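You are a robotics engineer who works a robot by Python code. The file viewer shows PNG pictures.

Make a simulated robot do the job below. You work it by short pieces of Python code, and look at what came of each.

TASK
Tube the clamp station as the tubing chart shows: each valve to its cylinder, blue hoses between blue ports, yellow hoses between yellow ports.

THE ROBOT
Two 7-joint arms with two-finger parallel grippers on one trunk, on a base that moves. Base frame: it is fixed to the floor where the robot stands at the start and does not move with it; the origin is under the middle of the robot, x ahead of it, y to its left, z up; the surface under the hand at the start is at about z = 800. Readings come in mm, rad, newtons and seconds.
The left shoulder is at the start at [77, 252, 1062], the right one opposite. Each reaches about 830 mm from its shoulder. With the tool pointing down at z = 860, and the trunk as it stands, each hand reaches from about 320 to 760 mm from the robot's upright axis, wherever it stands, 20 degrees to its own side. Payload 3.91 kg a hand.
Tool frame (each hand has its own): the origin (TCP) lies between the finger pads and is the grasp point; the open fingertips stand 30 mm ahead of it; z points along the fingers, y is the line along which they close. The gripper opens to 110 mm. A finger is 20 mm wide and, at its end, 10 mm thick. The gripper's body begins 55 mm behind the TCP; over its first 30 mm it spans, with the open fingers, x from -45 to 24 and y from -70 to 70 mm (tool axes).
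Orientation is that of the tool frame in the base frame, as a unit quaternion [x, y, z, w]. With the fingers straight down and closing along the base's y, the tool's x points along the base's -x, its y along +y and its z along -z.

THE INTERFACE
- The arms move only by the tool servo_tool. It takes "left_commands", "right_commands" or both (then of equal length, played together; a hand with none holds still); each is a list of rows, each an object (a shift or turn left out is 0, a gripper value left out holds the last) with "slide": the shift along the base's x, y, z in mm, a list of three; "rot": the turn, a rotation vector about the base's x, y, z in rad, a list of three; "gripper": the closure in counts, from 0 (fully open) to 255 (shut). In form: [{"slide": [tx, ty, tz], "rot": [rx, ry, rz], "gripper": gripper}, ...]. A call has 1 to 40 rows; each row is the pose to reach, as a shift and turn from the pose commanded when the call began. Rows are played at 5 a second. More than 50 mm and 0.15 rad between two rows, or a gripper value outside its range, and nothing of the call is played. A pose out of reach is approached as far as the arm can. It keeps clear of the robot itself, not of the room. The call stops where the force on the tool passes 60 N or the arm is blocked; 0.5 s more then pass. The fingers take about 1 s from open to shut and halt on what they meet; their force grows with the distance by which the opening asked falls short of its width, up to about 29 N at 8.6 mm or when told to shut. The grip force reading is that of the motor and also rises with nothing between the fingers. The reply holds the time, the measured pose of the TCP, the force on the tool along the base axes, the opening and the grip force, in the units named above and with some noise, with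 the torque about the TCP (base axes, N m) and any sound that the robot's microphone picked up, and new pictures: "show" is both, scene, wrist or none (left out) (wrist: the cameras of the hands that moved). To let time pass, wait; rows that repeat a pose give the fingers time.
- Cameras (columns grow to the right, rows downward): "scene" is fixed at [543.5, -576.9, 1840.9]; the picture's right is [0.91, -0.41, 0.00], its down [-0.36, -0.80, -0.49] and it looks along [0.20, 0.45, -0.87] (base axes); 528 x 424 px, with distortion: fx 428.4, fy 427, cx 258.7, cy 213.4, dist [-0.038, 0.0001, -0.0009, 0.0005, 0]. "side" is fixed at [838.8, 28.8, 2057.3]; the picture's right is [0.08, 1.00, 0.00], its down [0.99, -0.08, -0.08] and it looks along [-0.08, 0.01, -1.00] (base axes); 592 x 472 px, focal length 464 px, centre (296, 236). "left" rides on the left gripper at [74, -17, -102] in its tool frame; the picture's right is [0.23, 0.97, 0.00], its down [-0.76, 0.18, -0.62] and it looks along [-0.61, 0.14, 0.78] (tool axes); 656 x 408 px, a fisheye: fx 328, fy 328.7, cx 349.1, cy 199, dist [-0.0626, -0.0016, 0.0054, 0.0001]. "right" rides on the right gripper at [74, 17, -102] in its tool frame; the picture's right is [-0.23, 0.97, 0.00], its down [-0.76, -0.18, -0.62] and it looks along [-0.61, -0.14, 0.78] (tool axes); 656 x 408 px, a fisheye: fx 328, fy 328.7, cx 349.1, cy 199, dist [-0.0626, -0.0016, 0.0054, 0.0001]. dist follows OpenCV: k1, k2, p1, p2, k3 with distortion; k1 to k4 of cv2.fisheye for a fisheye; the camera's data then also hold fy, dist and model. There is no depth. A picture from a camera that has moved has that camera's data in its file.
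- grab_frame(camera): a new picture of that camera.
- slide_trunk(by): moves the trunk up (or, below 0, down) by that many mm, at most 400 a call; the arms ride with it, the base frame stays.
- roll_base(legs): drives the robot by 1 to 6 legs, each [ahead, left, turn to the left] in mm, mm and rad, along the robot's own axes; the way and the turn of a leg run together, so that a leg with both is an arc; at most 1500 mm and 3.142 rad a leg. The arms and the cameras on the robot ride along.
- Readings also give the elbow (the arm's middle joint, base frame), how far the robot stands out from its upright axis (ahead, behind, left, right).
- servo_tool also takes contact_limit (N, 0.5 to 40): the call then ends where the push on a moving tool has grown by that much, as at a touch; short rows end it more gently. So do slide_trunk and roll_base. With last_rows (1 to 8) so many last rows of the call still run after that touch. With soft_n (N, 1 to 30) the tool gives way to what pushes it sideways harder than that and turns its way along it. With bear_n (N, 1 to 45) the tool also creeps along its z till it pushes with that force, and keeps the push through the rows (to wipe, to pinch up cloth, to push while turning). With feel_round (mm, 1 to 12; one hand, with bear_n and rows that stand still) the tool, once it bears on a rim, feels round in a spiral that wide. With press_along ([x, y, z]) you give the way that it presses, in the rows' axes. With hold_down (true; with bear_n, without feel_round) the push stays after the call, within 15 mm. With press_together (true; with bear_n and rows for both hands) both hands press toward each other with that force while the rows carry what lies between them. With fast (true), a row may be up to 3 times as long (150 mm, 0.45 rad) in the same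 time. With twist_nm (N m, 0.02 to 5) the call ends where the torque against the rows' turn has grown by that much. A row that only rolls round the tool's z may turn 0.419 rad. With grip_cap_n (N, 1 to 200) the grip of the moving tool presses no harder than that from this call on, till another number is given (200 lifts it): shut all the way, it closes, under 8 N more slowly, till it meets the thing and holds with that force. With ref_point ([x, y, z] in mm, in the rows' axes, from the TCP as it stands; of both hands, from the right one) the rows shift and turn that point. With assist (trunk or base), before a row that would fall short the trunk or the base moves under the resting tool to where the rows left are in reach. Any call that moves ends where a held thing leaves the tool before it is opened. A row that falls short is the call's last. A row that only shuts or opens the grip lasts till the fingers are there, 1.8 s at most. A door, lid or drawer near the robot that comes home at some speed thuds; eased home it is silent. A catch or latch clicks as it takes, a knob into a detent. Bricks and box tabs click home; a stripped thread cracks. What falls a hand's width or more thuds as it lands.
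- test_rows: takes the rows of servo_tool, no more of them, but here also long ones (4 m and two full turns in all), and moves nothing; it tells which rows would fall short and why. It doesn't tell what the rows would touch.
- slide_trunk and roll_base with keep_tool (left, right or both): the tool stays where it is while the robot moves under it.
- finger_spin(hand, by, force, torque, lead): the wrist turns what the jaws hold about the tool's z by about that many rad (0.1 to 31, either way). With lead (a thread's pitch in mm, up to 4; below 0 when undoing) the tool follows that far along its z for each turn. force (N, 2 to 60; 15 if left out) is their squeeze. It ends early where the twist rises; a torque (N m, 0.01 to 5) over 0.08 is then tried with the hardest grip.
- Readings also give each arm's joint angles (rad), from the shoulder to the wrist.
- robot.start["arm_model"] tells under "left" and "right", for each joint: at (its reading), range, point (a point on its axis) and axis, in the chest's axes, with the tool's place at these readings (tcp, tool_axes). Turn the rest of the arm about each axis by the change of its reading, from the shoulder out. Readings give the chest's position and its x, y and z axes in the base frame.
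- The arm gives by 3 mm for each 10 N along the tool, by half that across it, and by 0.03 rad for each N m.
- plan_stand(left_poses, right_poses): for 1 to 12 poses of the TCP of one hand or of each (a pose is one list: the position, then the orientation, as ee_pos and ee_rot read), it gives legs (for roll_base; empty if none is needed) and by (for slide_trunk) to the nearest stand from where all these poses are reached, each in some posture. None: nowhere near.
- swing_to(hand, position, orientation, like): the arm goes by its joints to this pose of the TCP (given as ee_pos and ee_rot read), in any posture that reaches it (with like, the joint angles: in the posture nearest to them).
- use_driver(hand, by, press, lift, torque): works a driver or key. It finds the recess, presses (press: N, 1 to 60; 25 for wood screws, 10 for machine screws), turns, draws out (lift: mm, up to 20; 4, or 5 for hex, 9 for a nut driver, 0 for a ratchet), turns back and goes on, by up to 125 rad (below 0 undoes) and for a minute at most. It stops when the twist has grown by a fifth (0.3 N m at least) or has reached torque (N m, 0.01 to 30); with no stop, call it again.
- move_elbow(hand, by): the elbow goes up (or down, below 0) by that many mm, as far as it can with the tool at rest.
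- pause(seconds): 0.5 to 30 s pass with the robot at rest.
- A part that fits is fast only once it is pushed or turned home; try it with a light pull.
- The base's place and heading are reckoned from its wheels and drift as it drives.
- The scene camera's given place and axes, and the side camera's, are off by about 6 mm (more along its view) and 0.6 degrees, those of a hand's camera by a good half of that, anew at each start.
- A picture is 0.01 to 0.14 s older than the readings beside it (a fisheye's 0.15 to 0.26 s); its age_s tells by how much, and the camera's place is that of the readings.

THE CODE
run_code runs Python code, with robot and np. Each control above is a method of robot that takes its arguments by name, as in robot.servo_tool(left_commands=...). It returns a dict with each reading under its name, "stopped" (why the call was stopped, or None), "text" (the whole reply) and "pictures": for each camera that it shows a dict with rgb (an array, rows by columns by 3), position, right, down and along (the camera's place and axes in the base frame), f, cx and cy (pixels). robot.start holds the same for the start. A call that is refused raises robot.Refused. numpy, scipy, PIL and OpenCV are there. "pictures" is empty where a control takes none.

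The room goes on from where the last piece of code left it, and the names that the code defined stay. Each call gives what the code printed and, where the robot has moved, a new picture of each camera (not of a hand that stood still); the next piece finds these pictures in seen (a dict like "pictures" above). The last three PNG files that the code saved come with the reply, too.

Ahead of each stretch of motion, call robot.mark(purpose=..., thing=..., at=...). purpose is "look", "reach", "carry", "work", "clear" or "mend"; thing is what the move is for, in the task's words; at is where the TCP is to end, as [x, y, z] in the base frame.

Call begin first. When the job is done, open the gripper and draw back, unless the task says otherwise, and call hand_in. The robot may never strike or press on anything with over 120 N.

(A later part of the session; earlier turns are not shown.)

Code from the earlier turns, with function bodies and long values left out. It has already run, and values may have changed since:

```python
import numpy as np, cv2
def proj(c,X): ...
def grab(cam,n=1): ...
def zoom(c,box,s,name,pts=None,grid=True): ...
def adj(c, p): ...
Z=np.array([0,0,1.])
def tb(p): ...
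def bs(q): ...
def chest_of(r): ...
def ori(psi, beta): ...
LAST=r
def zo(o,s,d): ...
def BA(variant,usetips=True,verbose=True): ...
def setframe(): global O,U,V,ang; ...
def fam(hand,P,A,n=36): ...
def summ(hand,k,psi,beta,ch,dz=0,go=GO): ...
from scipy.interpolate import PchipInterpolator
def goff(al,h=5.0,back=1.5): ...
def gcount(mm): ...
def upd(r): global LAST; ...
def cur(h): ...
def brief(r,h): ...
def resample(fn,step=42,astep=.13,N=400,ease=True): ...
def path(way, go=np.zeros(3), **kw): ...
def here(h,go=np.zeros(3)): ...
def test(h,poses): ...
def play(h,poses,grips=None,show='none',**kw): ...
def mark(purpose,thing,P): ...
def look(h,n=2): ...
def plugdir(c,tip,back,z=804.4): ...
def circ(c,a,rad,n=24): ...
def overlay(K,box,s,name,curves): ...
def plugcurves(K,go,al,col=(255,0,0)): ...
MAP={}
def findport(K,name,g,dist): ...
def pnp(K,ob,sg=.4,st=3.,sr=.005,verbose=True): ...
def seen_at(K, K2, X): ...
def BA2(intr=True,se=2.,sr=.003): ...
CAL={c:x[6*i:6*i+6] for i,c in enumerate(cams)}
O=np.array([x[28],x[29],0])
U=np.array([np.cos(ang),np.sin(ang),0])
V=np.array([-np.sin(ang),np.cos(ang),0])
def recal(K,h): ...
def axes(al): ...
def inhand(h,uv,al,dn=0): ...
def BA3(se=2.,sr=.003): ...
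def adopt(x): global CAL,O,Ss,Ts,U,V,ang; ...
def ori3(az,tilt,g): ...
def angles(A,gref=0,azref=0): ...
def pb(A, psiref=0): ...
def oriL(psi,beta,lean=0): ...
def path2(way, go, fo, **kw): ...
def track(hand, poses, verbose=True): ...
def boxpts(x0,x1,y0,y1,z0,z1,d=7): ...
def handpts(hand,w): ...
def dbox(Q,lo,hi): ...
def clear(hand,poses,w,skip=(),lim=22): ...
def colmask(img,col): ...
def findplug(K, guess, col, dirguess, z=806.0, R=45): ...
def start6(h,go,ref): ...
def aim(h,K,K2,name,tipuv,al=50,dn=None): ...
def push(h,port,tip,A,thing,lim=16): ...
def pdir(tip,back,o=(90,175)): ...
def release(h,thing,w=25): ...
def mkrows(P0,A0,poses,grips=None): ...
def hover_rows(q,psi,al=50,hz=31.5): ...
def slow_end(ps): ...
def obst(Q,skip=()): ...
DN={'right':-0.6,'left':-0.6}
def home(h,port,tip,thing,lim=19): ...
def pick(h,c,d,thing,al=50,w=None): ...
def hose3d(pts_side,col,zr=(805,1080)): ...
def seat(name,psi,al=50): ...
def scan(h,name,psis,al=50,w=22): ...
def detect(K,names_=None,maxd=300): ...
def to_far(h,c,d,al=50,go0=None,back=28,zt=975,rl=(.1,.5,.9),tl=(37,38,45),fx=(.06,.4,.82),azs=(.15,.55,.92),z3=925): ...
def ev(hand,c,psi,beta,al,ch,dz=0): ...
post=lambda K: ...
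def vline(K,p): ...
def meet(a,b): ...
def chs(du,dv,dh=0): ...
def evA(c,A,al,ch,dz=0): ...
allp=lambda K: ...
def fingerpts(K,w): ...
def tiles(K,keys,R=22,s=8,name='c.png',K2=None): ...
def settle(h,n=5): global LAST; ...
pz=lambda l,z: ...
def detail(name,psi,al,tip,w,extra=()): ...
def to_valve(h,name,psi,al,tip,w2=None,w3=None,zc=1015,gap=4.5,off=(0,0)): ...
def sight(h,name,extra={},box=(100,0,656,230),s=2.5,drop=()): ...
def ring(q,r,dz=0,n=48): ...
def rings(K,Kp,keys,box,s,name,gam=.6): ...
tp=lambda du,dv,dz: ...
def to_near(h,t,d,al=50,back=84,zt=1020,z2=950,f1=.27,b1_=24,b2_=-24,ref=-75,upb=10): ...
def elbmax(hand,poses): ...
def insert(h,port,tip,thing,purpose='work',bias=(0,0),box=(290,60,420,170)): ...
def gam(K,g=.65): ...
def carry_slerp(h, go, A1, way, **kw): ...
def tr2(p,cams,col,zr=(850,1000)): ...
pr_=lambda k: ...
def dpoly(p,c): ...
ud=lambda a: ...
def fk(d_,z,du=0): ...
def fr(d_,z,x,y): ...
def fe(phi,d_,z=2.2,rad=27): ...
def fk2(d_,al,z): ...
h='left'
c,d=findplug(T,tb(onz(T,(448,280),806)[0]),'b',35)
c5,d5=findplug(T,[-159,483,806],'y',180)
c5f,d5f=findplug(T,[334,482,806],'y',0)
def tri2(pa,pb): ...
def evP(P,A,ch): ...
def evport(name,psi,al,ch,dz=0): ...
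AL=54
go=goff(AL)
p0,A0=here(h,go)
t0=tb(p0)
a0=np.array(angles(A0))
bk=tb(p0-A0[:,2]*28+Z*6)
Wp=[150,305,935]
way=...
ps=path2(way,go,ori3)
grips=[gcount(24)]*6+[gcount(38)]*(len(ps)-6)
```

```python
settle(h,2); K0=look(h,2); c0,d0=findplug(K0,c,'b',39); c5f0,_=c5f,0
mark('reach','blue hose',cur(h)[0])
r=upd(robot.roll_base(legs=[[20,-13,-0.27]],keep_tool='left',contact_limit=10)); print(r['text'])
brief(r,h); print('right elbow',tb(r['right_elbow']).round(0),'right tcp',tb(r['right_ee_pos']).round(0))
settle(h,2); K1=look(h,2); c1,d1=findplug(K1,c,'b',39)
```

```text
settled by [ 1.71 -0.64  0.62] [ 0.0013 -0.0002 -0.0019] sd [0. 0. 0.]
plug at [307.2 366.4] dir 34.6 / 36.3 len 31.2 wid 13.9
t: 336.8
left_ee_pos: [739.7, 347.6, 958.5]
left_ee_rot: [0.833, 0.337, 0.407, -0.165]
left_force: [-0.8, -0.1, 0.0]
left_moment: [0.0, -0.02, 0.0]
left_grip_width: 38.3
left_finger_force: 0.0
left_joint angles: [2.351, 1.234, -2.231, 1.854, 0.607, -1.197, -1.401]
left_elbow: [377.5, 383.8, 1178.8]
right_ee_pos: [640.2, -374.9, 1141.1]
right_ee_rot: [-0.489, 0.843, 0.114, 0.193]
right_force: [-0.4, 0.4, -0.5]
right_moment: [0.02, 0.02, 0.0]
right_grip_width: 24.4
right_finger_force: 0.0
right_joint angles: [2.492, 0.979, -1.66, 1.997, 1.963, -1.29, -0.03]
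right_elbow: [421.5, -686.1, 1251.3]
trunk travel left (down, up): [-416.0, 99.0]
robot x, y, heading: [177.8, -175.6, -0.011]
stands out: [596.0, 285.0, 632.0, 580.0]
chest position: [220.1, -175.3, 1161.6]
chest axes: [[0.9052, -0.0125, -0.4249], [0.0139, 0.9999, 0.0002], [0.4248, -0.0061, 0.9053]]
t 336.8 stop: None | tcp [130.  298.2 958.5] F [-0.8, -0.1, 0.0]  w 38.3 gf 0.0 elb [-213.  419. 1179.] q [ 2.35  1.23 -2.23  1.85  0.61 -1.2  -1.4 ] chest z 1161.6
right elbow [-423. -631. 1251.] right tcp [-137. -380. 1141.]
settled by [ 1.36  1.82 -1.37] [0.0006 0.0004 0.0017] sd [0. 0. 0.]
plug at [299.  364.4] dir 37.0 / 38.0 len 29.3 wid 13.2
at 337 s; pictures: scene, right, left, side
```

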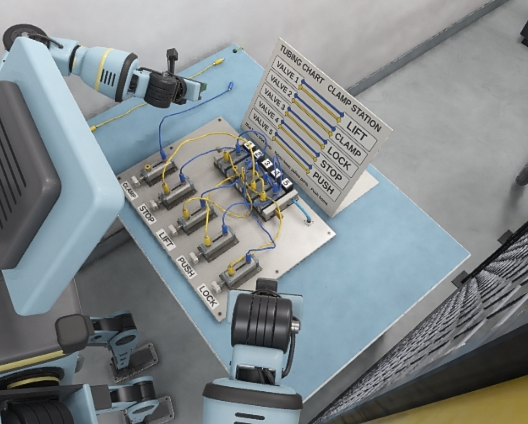

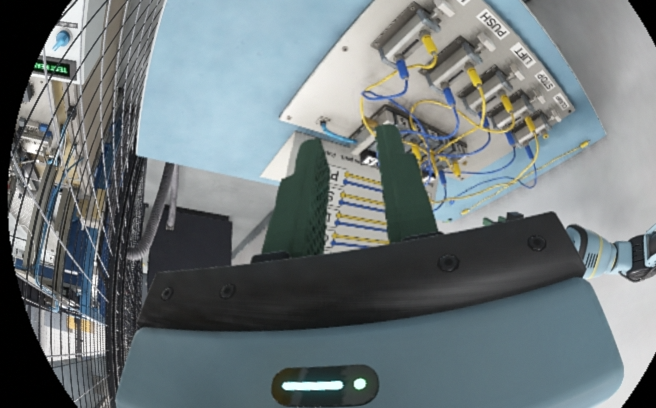

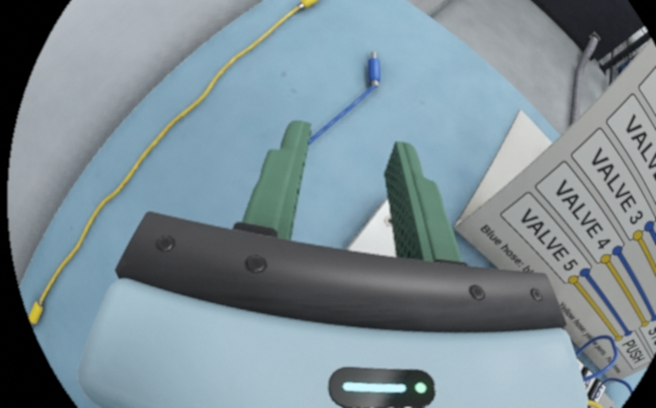

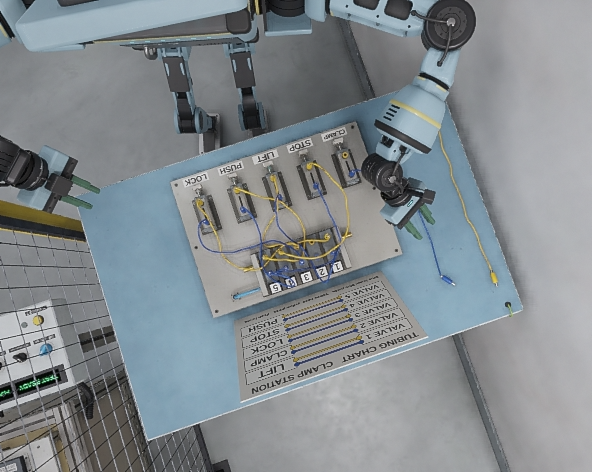

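```python
for al in (52,54,56,58):
    for ex in (0,3):
        tp_=goff(al)+axes(al)[0]*(24+ex); print(al,ex,[(p,detail('2b',p,al,tp_,20)) for p in (-86,-100)])
AL=55; go=goff(AL); p0,A0=here(h,go); t0=tb(p0); a0=np.array(angles(A0,180,0)); print(t0,a0)
c=np.array([297.,361,806]); d=37
way=[[*t0,*a0],[235,338,890,35,54,180],[c[0],c[1],834,d,AL,180]]
ps=path2(way,go,ori3); ok=test(h,ps); print(elbmax(h,ps)); clear(h,ps,38)
if ok:
    mark('reach','blue hose',ps[-1][0]); r=play(h,ps)
    settle(h,1); K=look(h,2); c1,d1=findplug(K,c,'b',d); zoom(gam(K),(280,40,440,200),5,'a.png')
```

```text
52 0 [(-86, {'f:1y': 7.6, 'f:1b': 2.4, 'f:coils': 3.8, 'f:valves': 10.4}), (-100, {'f:1y': 15.2, 'f:1b': 0.0, 'f:coils': 1.5, 'f:valves': 10.4})]
52 3 [(-86, {'f:1y': 8.6, 'f:1b': 3.8, 'f:coils': 4.5, 'f:valves': 13.4}), (-100, {'f:1y': 15.2, 'f:1b': 1.7, 'f:coils': 2.9, 'f:valves': 13.4})]
54 0 [(-86, {'f:1y': 8.5, 'f:1b': 3.0, 'f:coils': 3.8, 'f:valves': 10.6}), (-100, {'f:1y': 15.2, 'f:1b': 1.1, 'f:coils': 1.4, 'f:valves': 10.6})]
54 3 [(-86, {'f:1y': 9.4, 'f:1b': 4.9, 'f:coils': 4.6, 'f:valves': 13.6}), (-100, {'f:1y': 15.2, 'f:1b': 2.3, 'f:coils': 3.0, 'f:valves': 13.6})]
56 0 [(-86, {'f:1y': 9.2, 'f:1b': 3.9, 'f:coils': 3.8, 'f:valves': 10.8}), (-100, {'f:1y': 15.2, 'f:1b': 2.1, 'f:coils': 1.4, 'f:valves': 10.8})]
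56 3 [(-86, {'f:1y': 10.3, 'f:1b': 5.5, 'f:coils': 4.7, 'f:valves': 13.8}), (-100, {'f:1y': 15.3, 'f:1b': 3.1, 'f:coils': 3.1, 'f:valves': 13.8})]
58 0 [(-86, {'f:1y': 10.0, 'f:1b': 5.0, 'f:coils': 3.8, 'f:valves': 10.9}), (-100, {'f:1y': 15.3, 'f:1b': 3.2, 'f:coils': 1.3, 'f:valves': 10.9})]
58 3 [(-86, {'f:1y': 11.2, 'f:1b': 6.2, 'f:coils': 4.8, 'f:valves': 13.9}), (-100, {'f:1y': 15.4, 'f:1b': 4.1, 'f:coils': 3.2, 'f:valves': 13.9})]
[147.12275771 308.71828592 936.29053931] [ 30.55747717  52.09793074 180.09464044]
test 6 every row is in reach
elbow v 402 (bound 416) margin 0.14 n 6
clearance {}
t 338.5 stop: None | tcp [280.6 349.3 856.3] F [0.0, 1.0, 1.1]  w 38.3 gf 0.0 elb [-116.  292. 1105.] q [ 1.9   0.76 -2.12  0.83  0.77 -0.75 -1.46] chest z 1159.3
   >> left joints allow a turn about the tool's z of: [1.571, -4.887]
   err [-1.2 -0.7  2.4] [-0.002  0.005 -0.003]
settled by [-0.52 -0.65 -0.79] [ 0.0017 -0.0008 -0.0007] sd [0. 0. 0.]
plug at [299.2 363.8] dir 38.2 / 38.0 len 29.0 wid 13.2
at 338 s; pictures: scene, left, side, a.png
```

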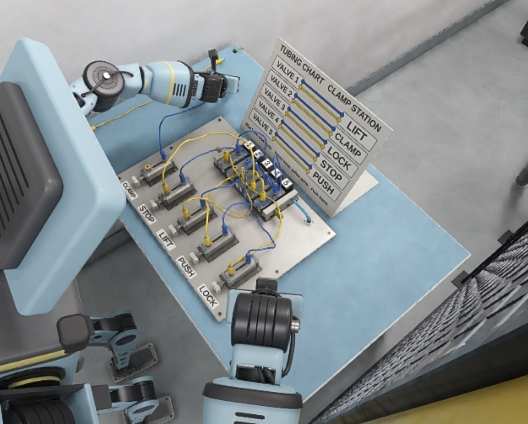

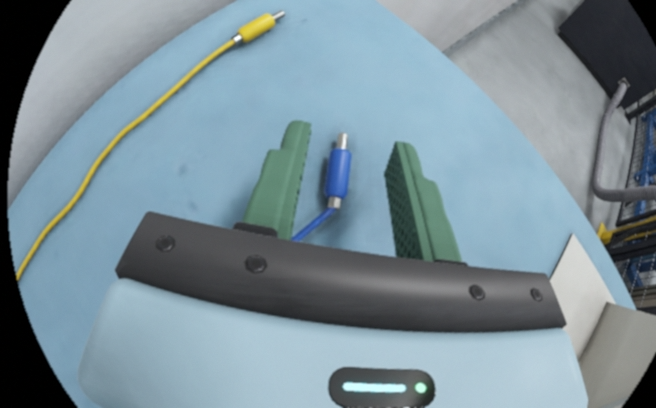

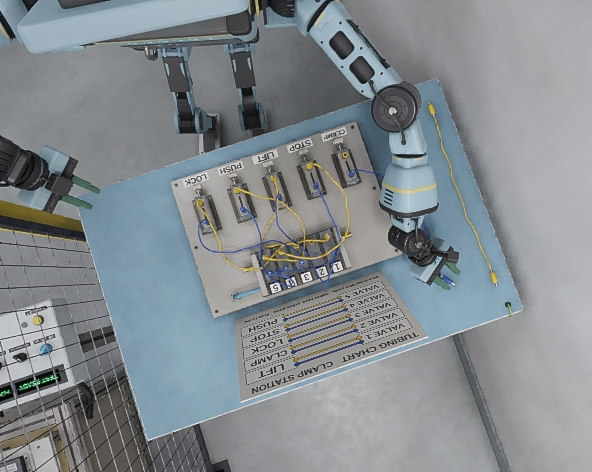

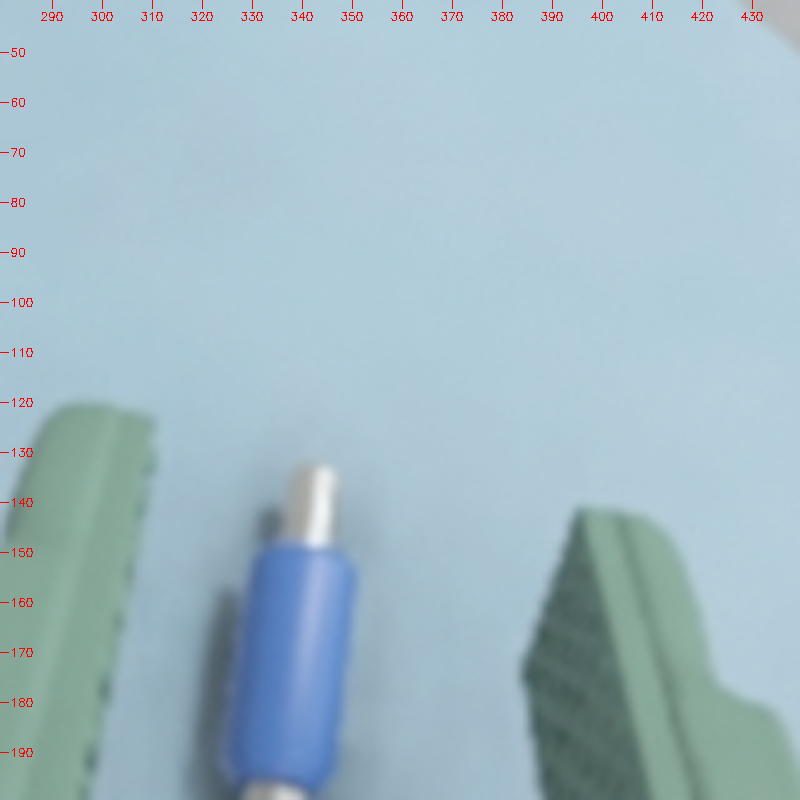

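```python
dv_=np.array([np.cos(np.radians(d1)),np.sin(np.radians(d1)),0])
r=pick(h,c1-dv_*2.0,d1,'blue hose',AL)
K=look(h,2); zoom(gam(K),(315,75,395,195),8,'b.png')
```

```text
t 341.8 stop: None | tcp [283.4 352.7 826.2] F [0.6, -0.1, -0.5]  w 11.4 gf 29.0 elb [-112.  269. 1075.] q [ 1.79  0.68 -2.09  0.65  0.79 -0.69 -1.45] chest z 1159.3
   >> left joints allow a turn about the tool's z of: [1.571, -4.887]
   >> a touch in row 10; it went on from row 11
grasp at [298.3 364.5 806.4]
at 342 s; pictures: scene, left, side, a.png, b.png
```

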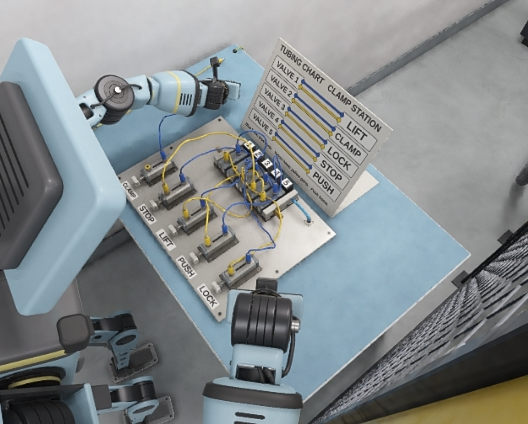

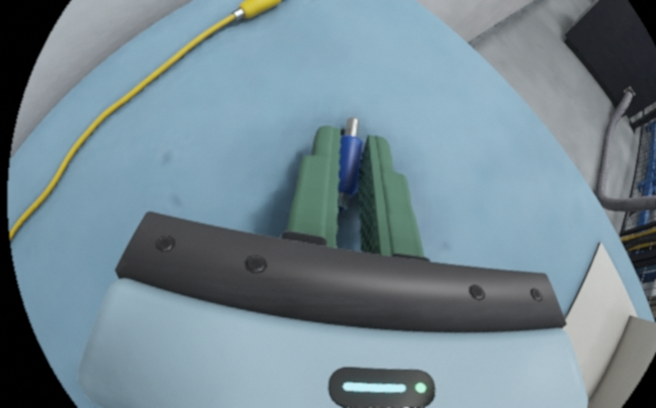

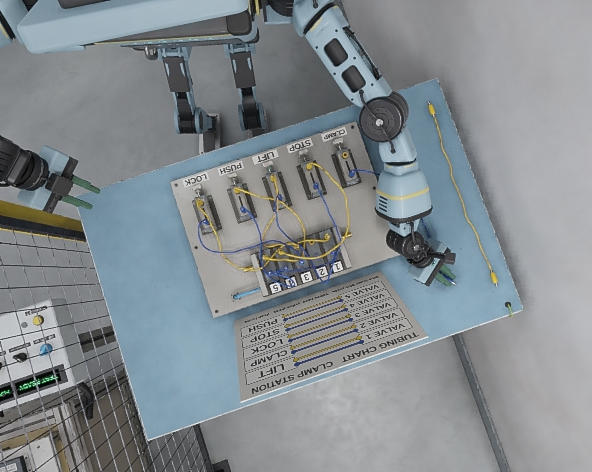

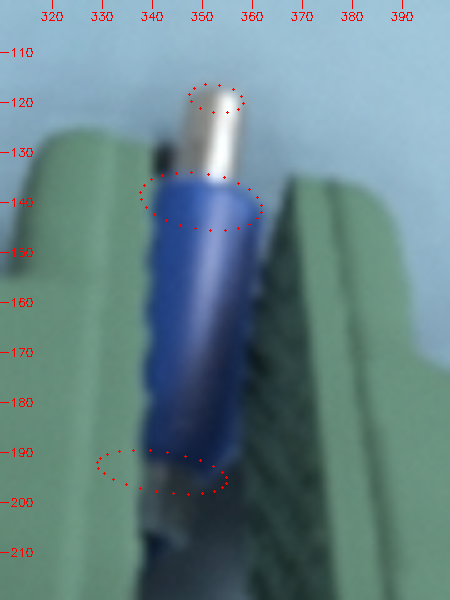

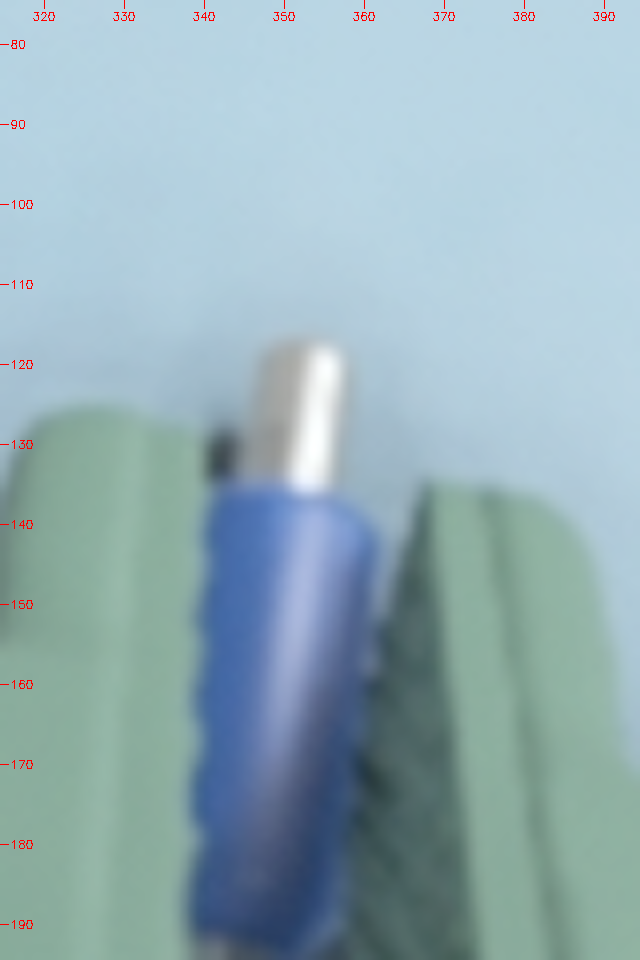

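```python
tip=inhand(h,(352.8,119.7),AL,DN[h]); print(tip,goff(AL)+axes(AL)[0]*24,DN)
for p in (-70,-78,-86,-94): print(p,detail('2b',p,AL,tip,20),detail('2b',p,AL,tip,12))
T=adj(grab('side',6),CAL['side']); S=adj(grab('scene',6),CAL['scene'])
pts=lambda K:[proj(K,bs(MAP[k]))[0] for k in ('2b','2y')]
zoom(gam(T,.75),(255,205,365,300),9,'a.png',pts(T)); zoom(gam(S,.75),(200,120,300,210),10,'b.png',pts(S))
KR=look('right',4); zoom(gam(KR,.75),(395,95,515,195),8,'c.png',pts(KR))
```

```text
[ 7.85797027  0.09985224 46.97576994] [ 8.2781356   0.         46.52976014] {'right': -0.6, 'left': -0.6}
-70 {'f:1y': 10.3, 'f:1b': -0.3, 'f:coils': 7.4, 'f:valves': 10.8} {'f:1y': 10.3, 'f:1b': -0.3, 'f:coils': 10.7, 'f:valves': 10.8}
-78 {'f:1y': 8.0, 'f:1b': 1.4, 'f:coils': 5.6, 'f:valves': 10.8} {'f:1y': 9.7, 'f:1b': 1.4, 'f:coils': 9.4, 'f:valves': 10.8}
-86 {'f:1y': 8.4, 'f:1b': 3.1, 'f:coils': 3.9, 'f:valves': 10.8} {'f:1y': 11.8, 'f:1b': 1.7, 'f:coils': 7.9, 'f:valves': 10.8}
-94 {'f:1y': 11.6, 'f:1b': 3.2, 'f:coils': 2.3, 'f:valves': 10.8} {'f:1y': 15.5, 'f:1b': 1.7, 'f:coils': 6.3, 'f:valves': 10.8}
at 342 s; pictures: a.png, b.png, c.png
```

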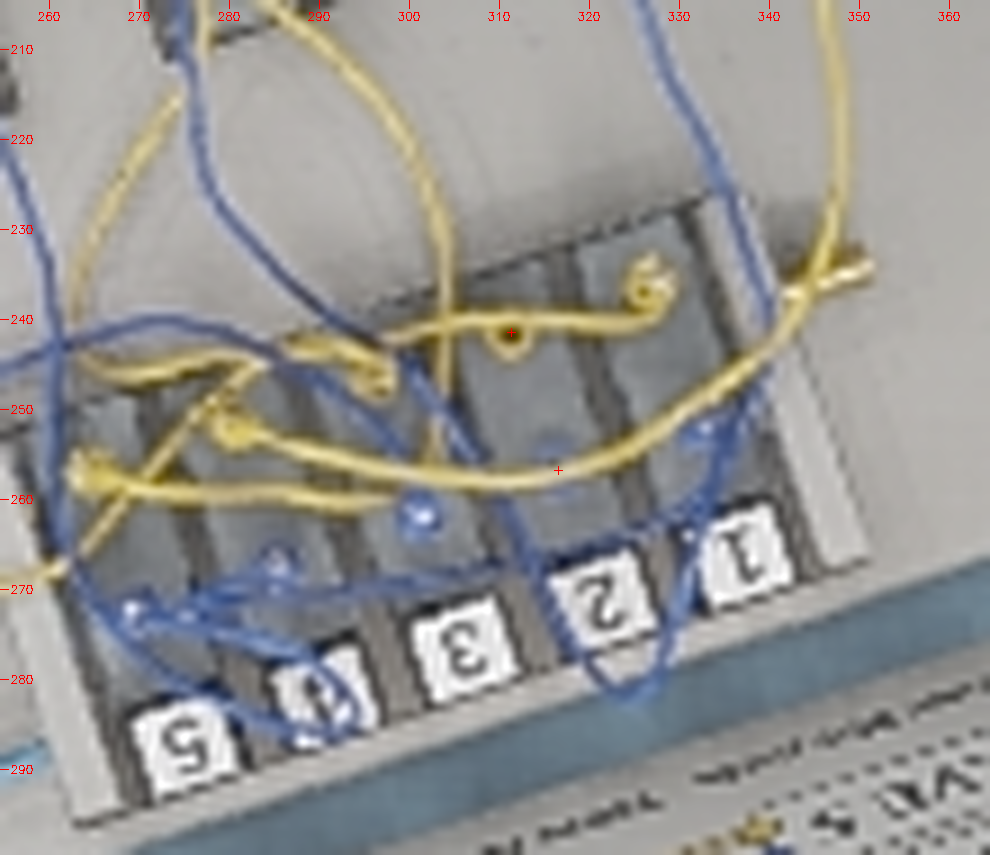

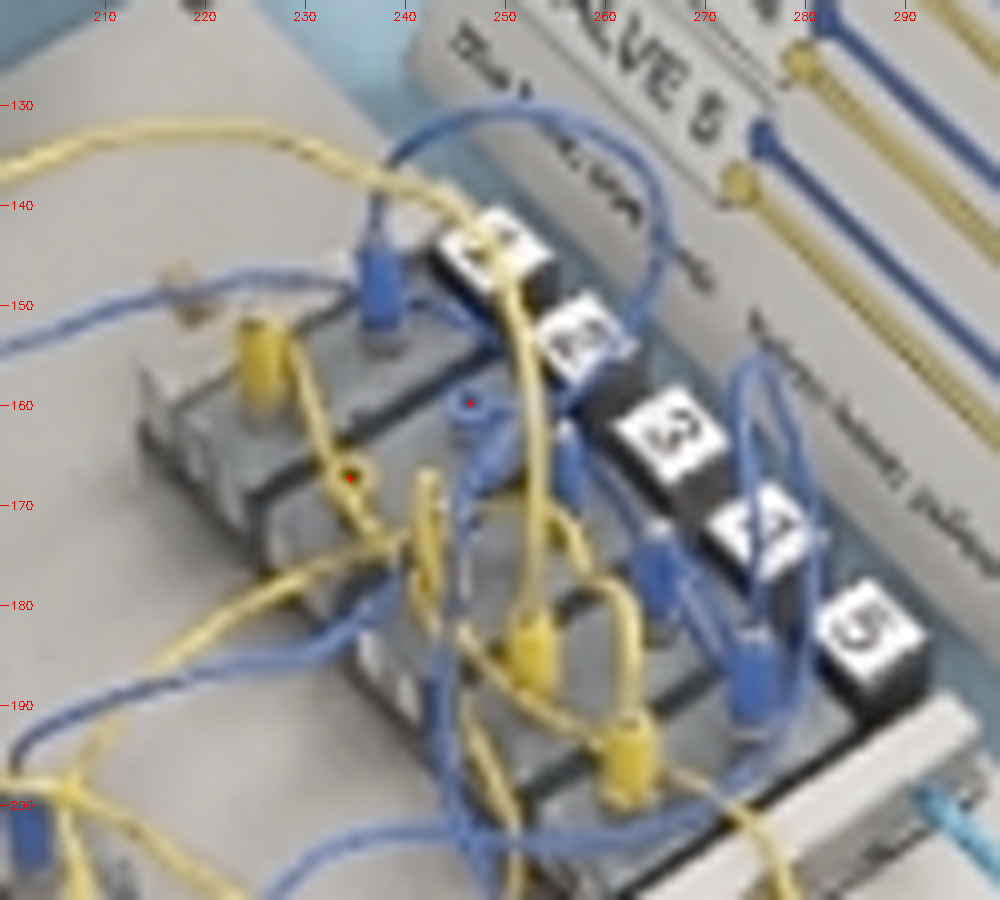

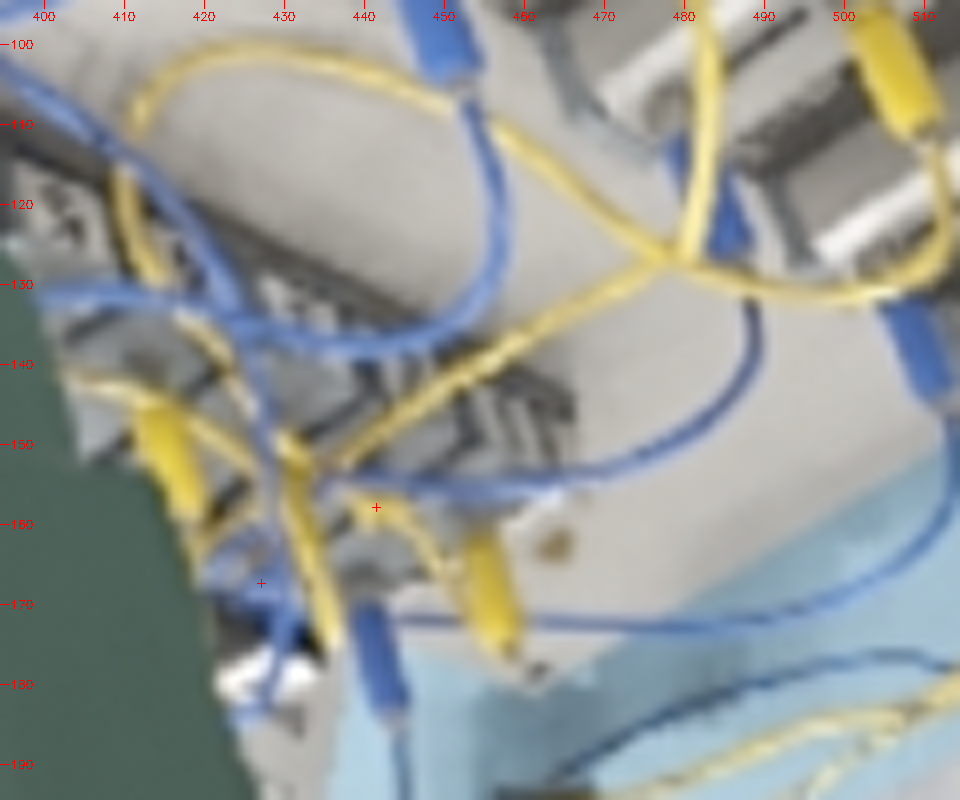

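```python
chn=chest_of(LAST)
for p in (20,10,0,-10,-20,-30,-40,-50,-60,-90):
    A=ori(p,90-AL); P=bs(MAP['2b'])-Z*12.3-A@tip
    print(p,evP(P,A,chn),detail('2b',p,AL,tip,20),'cam',tb(P+A@np.array([74,-17,-102.])).round(0))
```

```text
20 0.63/70-278 {'f:3y': 10.3, 'f:3b': 5.9, 'f:1b': 15.2, 'f:coils': 16.1, 'f:valves': 10.8} cam [  5. -22. 938.]
10 0.71/86-298 {'f:3y': 7.9, 'f:3b': 7.8, 'f:1y': 15.3, 'f:1b': 13.8, 'f:coils': 18.5, 'f:valves': 10.8} cam [ -5.   1. 938.]
0 0.70/104-317 {'f:3y': 9.7, 'f:3b': 9.9, 'f:1y': 9.9, 'f:1b': 10.1, 'f:valves': 10.8} cam [-10.  25. 938.]
-10 0.69/142-333 {'f:3y': 15.1, 'f:3b': 13.6, 'f:1y': 8.0, 'f:1b': 8.0, 'f:coils': 18.5, 'f:valves': 10.8} cam [-10.  49. 938.]
-20 0.69/160-346 {'f:3b': 15.1, 'f:1y': 10.3, 'f:1b': 6.1, 'f:coils': 16.2, 'f:valves': 10.8} cam [ -7.  74. 938.]
-30 0.72/195-356 {'f:3b': 16.4, 'f:1y': 13.4, 'f:1b': 3.0, 'f:coils': 14.3, 'f:valves': 10.8} cam [  1.  97. 938.]
-40 0.77/209-361 {'f:3b': 18.7, 'f:1y': 15.2, 'f:1b': -1.2, 'f:coils': 12.7, 'f:valves': 10.8} cam [ 12. 119. 938.]
-50 0.84/220-362 {'f:1y': 15.2, 'f:1b': -4.8, 'f:coils': 11.1, 'f:valves': 10.8} cam [ 27. 138. 938.]
-60 0.93/228-359 {'f:1y': 13.3, 'f:1b': -2.3, 'f:coils': 9.3, 'f:valves': 10.8} cam [ 45. 154. 938.]
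-90 0.86/201-323 {'f:1y': 9.7, 'f:1b': 5.3, 'f:coils': 3.1, 'f:valves': 10.8} cam [113. 182. 938.]
at 342 s; pictures: none, as the robot has not moved
```

```python
ob=detect(KR); print(ob)
zoom(gam(T,.75),(235,150,365,290),7,'a.png',pts(T)); zoom(gam(S,.75),(150,120,300,230),7,'b.png',pts(S)); zoom(gam(KR,.75),(350,20,560,210),5,'c.png',pts(KR))
```

```text
{}
at 342 s; pictures: a.png, b.png, c.png
```

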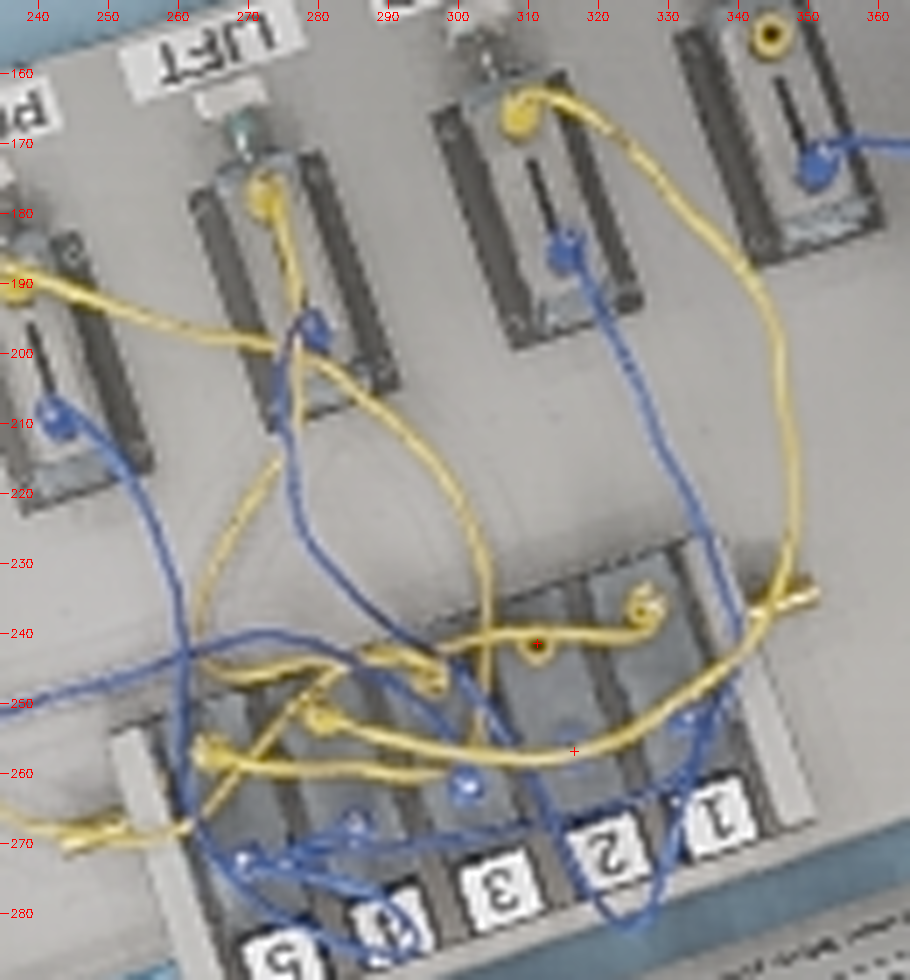

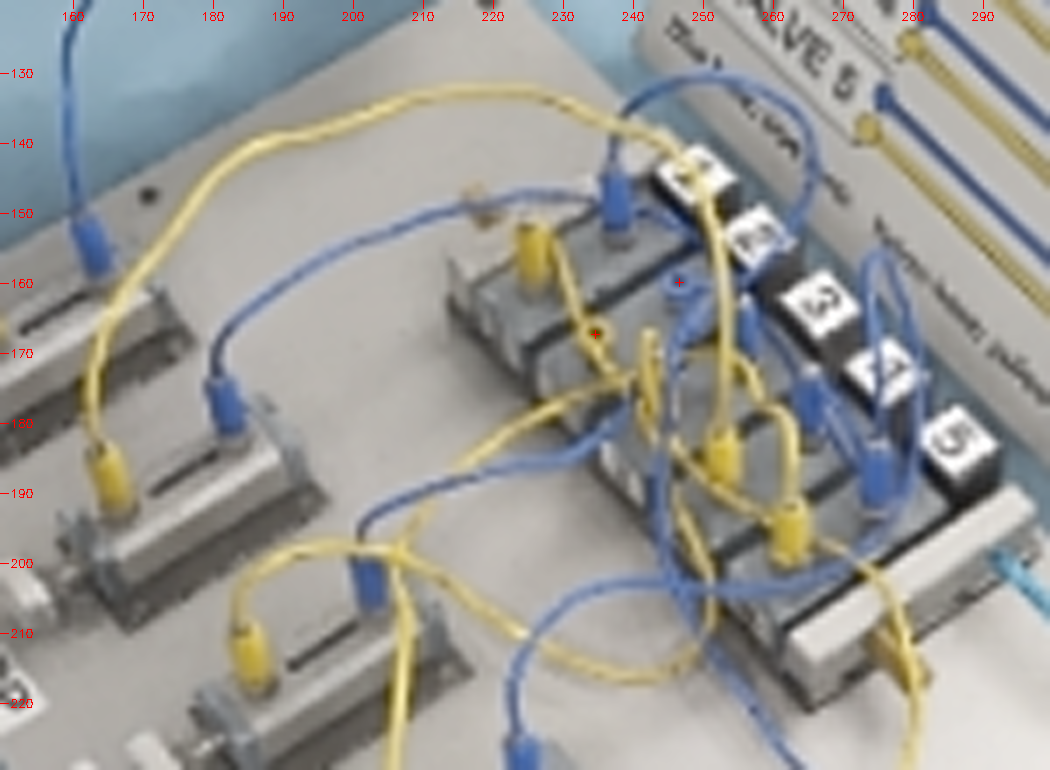

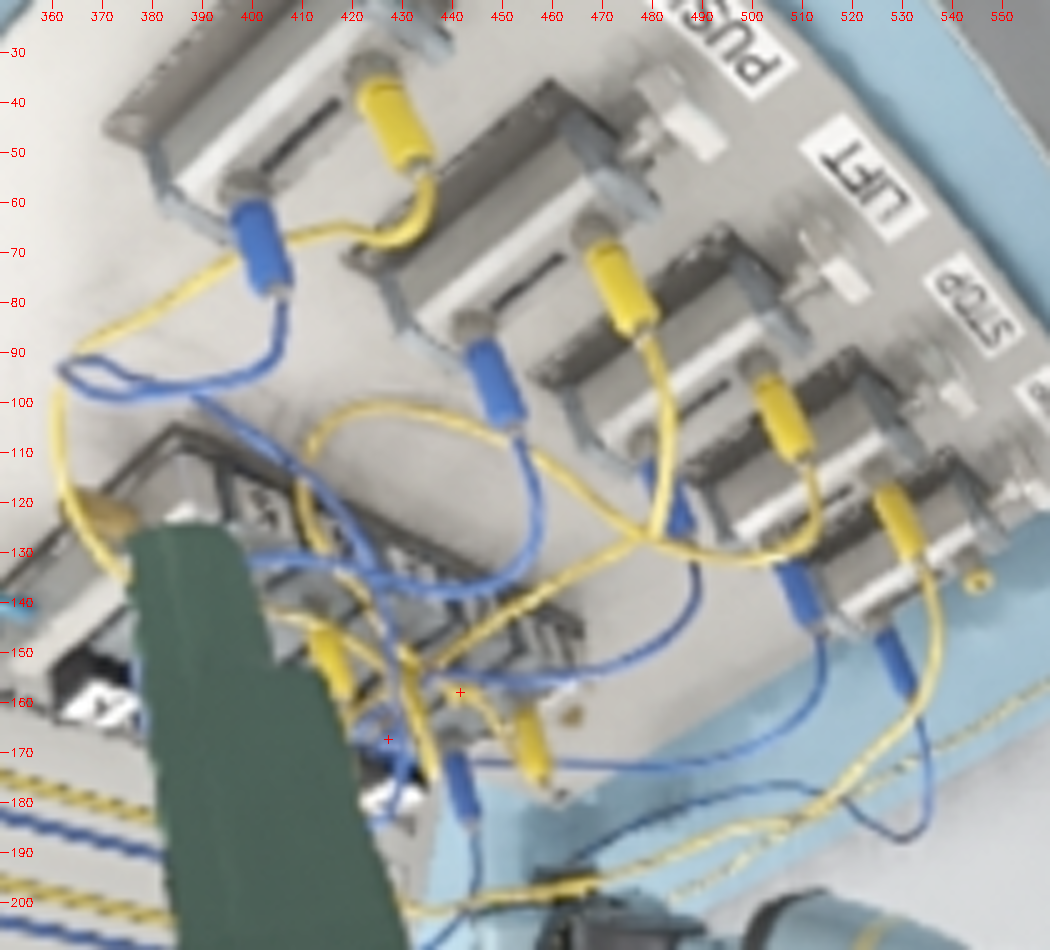

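```python
H3={}
for nm,col,pp in [('4y','y',[(288,254),(297,257),(308,258.3),(318,256.5),(327,252),(338,245),(346,234),(348,215),(344,193)]),
 ('1b','b',[(275,206),(276.5,220),(281,229),(290,238),(300,245),(307,254),(312,264),(317,276),(324,282),(329,275),(332,265),(334,258)]),
 ('5y','y',[(255,196),(270,198.5),(285,204),(297,217),(303,230),(304,243),(303,253),(294,260.5),(280,259.5)]),
 ('1y','y',[(325,240.5),(318,240.5),(311,240),(302,241),(280,244),(268,246)]),
 ('4b','b',[(320,195),(327,211),(334,224),(339,236),(339,247),(328,263),(315,266.5),(305,268.5)]),
 ('3b','b',[(250,246),(265,242),(275,240),(285,244),(293,250),(299,255)])]:
    for p in pp: tr2(p,[S],col,(820,1010))
    print()
```

```text
y (288, 254) [[99.0, -25.0, 852.0], [102.0, -26.0, 916.0], [104.0, -26.0, 973.0]]
y (297, 257) [[115.0, -6.0, 883.0], [116.0, -7.0, 916.0], [117.0, -8.0, 948.0]]
y (308, 258.3) [[126.0, 21.0, 842.0], [128.0, 17.0, 938.0]]
y (318, 256.5) [[132.0, 40.0, 946.0]]
y (327, 252) [[128.0, 65.0, 942.0]]
y (338, 245) [[118.0, 109.0, 824.0], [120.0, 97.0, 930.0]]
y (346, 234) [[101.0, 126.0, 922.0]]
y (348, 215) [[58.0, 145.0, 926.0]]
y (344, 193) [[4.0, 152.0, 934.0]]

b (275, 206) []
b (276.5, 220) [[13.0, -26.0, 920.0]]
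b (281, 229) [[36.0, -23.0, 907.0]]
b (290, 238) [[63.0, -8.0, 876.0]]
b (300, 245) [[93.0, 7.0, 973.0]]
b (307, 254) [[115.0, 21.0, 864.0], [116.0, 20.0, 895.0], [117.0, 18.0, 937.0]]
b (312, 264) [[144.0, 18.0, 1002.0]]
b (317, 276) [[177.0, 26.0, 884.0], [175.0, 22.0, 958.0]]
b (324, 282) [[197.0, 39.0, 865.0], [196.0, 38.0, 894.0]]
b (329, 275) [[182.0, 52.0, 936.0]]
b (332, 265) [[163.0, 76.0, 836.0], [162.0, 66.0, 949.0]]
b (334, 258) [[147.0, 85.0, 850.0], [147.0, 76.0, 942.0]]

y (255, 196) [[-75.0, -59.0, 842.0], [-69.0, -59.0, 877.0], [-67.0, -59.0, 890.0], [-66.0, -58.0, 894.0], [-63.0, -58.0, 912.0], [-53.0, -57.0, 962.0], [-49.0, -57.0, 985.0]]
y (270, 198.5) [[-59.0, -24.0, 826.0], [-50.0, -24.0, 882.0], [-44.0, -24.0, 916.0]]
y (285, 204) [[-28.0, 9.0, 856.0]]
y (297, 217) [[15.0, 27.0, 862.0]]
y (303, 230) [[52.0, 32.0, 853.0], [61.0, 26.0, 962.0]]
y (304, 243) [[86.0, 23.0, 862.0], [87.0, 22.0, 882.0]]
y (303, 253) [[113.0, 7.0, 984.0]]
y (294, 260.5) [[121.0, -16.0, 876.0]]
y (280, 259.5) [[105.0, -50.0, 824.0], [108.0, -49.0, 898.0]]

y (325, 240.5) [[97.0, 75.0, 876.0], [102.0, 67.0, 972.0]]
y (318, 240.5) [[91.0, 60.0, 859.0], [92.0, 58.0, 876.0], [97.0, 49.0, 991.0]]
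y (311, 240) [[82.0, 45.0, 822.0], [84.0, 42.0, 866.0], [92.0, 34.0, 1003.0]]
y (302, 241) [[80.0, 19.0, 871.0], [80.0, 19.0, 886.0]]
y (280, 244) [[70.0, -37.0, 892.0]]
y (268, 246) [[61.0, -69.0, 824.0], [63.0, -68.0, 859.0], [68.0, -66.0, 930.0], [72.0, -65.0, 985.0]]

b (320, 195) []
b (327, 211) []
b (334, 224) [[66.0, 109.0, 890.0]]
b (339, 236) []
b (339, 247) []
b (328, 263) [[154.0, 66.0, 854.0], [154.0, 57.0, 962.0]]
b (315, 266.5) [[152.0, 30.0, 864.0], [152.0, 24.0, 988.0]]
b (305, 268.5) [[149.0, 4.0, 853.0], [149.0, 3.0, 908.0], [149.0, -0.0, 1003.0]]

b (250, 246) [[46.0, -114.0, 834.0], [52.0, -110.0, 904.0]]
b (265, 242) [[50.0, -72.0, 853.0]]
b (275, 240) [[51.0, -46.0, 826.0], [54.0, -46.0, 860.0], [56.0, -46.0, 878.0], [57.0, -46.0, 901.0]]
b (285, 244) [[71.0, -24.0, 836.0], [72.0, -25.0, 860.0], [80.0, -26.0, 976.0]]
b (293, 250) [[96.0, -11.0, 919.0], [98.0, -12.0, 944.0], [99.0, -12.0, 979.0]]
b (299, 255) [[112.0, -0.0, 900.0], [113.0, -1.0, 918.0]]
at 342 s; pictures: none, as the robot has not moved
```

```python
PSI=-8; go=goff(AL); q=np.array(MAP['2b']); A1=ori(PSI,90-AL)
e=tb(bs(q)+Z*6-A1@tip+A1@go); p0,A0=here(h,go); t0=tb(p0); a0=np.array(angles(A0,180,0)); print(t0,a0,e)
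way=[[*t0,*a0],[t0[0]-3,t0[1]-2,835,a0[0],a0[1]-.5,a0[2]],[240,325,925,33,46,160],[150,215,1015,15,37,90],[e[0]-20,e[1]+14,1005,-5,35,13],[e[0]-19,e[1]+1,965,PSI,35,0],[e[0]-17,e[1],e[2]+32,PSI,35,0],[e[0]-5,e[1],e[2]+10,PSI,35,0],[*e,PSI,35,0]]
ps=slow_end(path2(way,go,ori3)); test(h,ps); track(h,ps); print(elbmax(h,ps)); clear(h,ps,12,['2b'],40)
arch=np.array([[102,-26,916],[117,-8,930],[128,17,938],[132,40,946],[128,65,942],[120,97,930],[101,126,922],[58,145,926],[4,152,934]],float)
archd=PchipInterpolator(np.arange(len(arch)),arch,axis=0)(np.linspace(0,len(arch)-1,80))
def hoseclear(ps,Hd,w=12):
    H=handpts(h,w); H['plug']=np.array([tip-axes(AL)[0]*s for s in range(0,46,3)]); B=np.array([U,V,Z]); out={}
    for i,(P,A) in enumerate(ps):
        for part,X in H.items():
            Q=(P+X@A.T-O)@B.T; m=np.linalg.norm(Q[:,None]-Hd[None],axis=2).min()
            if m<out.get(part,(40,))[0]: out[part]=(round(m,1),i)
    return out
print(hoseclear(ps,archd))
```

```text
[298.30515726 364.46879627 806.38735566] [ 38.42381634  55.28676089 179.8263072 ] [129.39194241  41.98462338 896.54670649]
test 26 every row is in reach
0: elb [-116.  284. 1094.] mg 0.49 jump 0.11 q [ 1.9  0.7 -2.1  0.8  0.8 -0.7 -1.5]
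3: elb [-160.  366. 1142.] mg 0.77 jump 0.14 q [ 2.   1.  -1.8  1.3  0.8 -1.1 -1.4]
6: elb [-185.  392. 1169.] mg 0.74 jump 0.12 q [ 2.2  1.1 -1.8  1.6  0.9 -1.2 -1.1]
9: elb [-198.  402. 1182.] mg 0.70 jump 0.13 q [ 2.3  1.2 -1.8  1.7  1.  -1.3 -0.7]
12: elb [-196.  401. 1176.] mg 0.66 jump 0.15 q [ 2.2  1.2 -1.7  1.8  1.1 -1.3 -0.3]
15: elb [-179.  386. 1159.] mg 0.59 jump 0.15 q [ 2.1  1.1 -1.5  1.9  1.  -1.4  0.2]
18: elb [-156.  360. 1140.] mg 0.53 jump 0.15 q [ 1.9  1.  -1.4  2.   1.  -1.5  0.6]
21: elb [-144.  342. 1120.] mg 0.56 jump 0.13 q [ 1.8  0.9 -1.3  2.   1.  -1.4  1. ]
24: elb [-142.  333. 1095.] mg 0.66 jump 0.03 q [ 1.8  0.9 -1.5  1.9  0.8 -1.2  1.2]
25: elb [-142.  332. 1093.] mg 0.67 jump 0.01 q [ 1.7  0.9 -1.5  1.8  0.8 -1.2  1.2]
elbow v 403 (bound 403) margin 0.49 n 26
clearance {('fing', 'table'): (22.9, 0), ('body', 'chart'): (38.2, 0), ('fing', 'ports'): (26.9, 25), ('fing', 'plugs'): (17.7, 25), ('fing', 'valves'): (29.1, 25), ('fing', 'coils'): (33.3, 25)}
{'plug': (np.float64(16.4), 23), 'fing': (np.float64(13.1), 22), 'body': (np.float64(31.4), 25)}
at 342 s; pictures: scene, side
```

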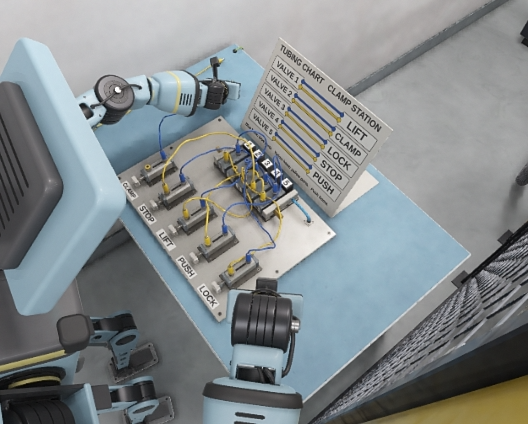

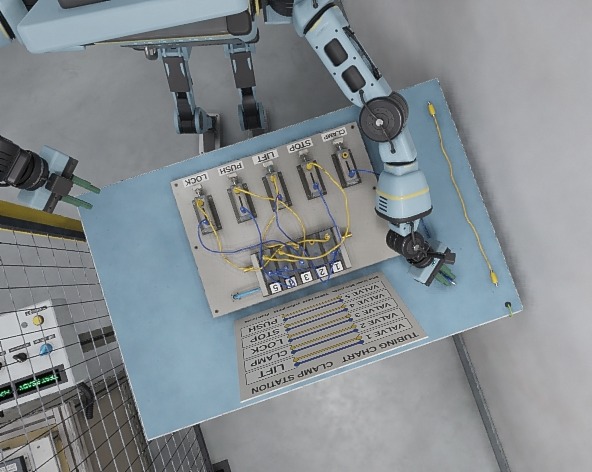

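```python
way2=way[:5]+[[e[0]-19,e[1]+1,958,PSI,35,0]]
ps=path2(way2,go,ori3)+[(bs(e+np.array(o))-A1@go,A1) for o in ([-18,0,38],[-14,0,20],[-5,0,8],[-1,0,2],[0,0,0])]
print(hoseclear(ps,archd)); ok=test(h,ps)
if ok:
    mark('carry','blue hose',ps[-1][0]); r=play(h,ps)
    K,K2,ob=sight(h,'2b'); print(ob)
```

```text
{'fing': (np.float64(13.4), 23), 'plug': (np.float64(18.0), 24), 'body': (np.float64(31.4), 27)}
test 28 every row is in reach
t 347.9 stop: None | tcp [110.7  44.1 914.3] F [0.3, -0.5, 0.5]  w 11.4 gf 29.2 elb [-135.  328. 1124.] q [ 1.91  0.9  -1.68  1.84  0.87 -1.14  1.24] chest z 1158.9
   >> left joints allow a turn about the tool's z of: [4.538, -1.92]
   err [ 1.2 -0.4 -1.1] [ 0.003 -0.005  0.   ]
settled by [ 1.62  0.14 -0.09] [ 0.0003  0.0024 -0.0017] sd [0. 0. 0.]
settled by [0. 0. 0.] [-0. -0. -0.] sd [0. 0. 0.]
pnp shift [-13.3   -0.38   5.86] rot [-0.0022 -0.0027  0.0005] {'2y': [0.2, -0.2], '2b': [-0.2, 0.2]}
{'2y': array([363.28733032,  64.65158371]), '2b': array([357.38342009, 112.20935395])}
at 348 s; pictures: scene, left, side, b.png, a.png
```

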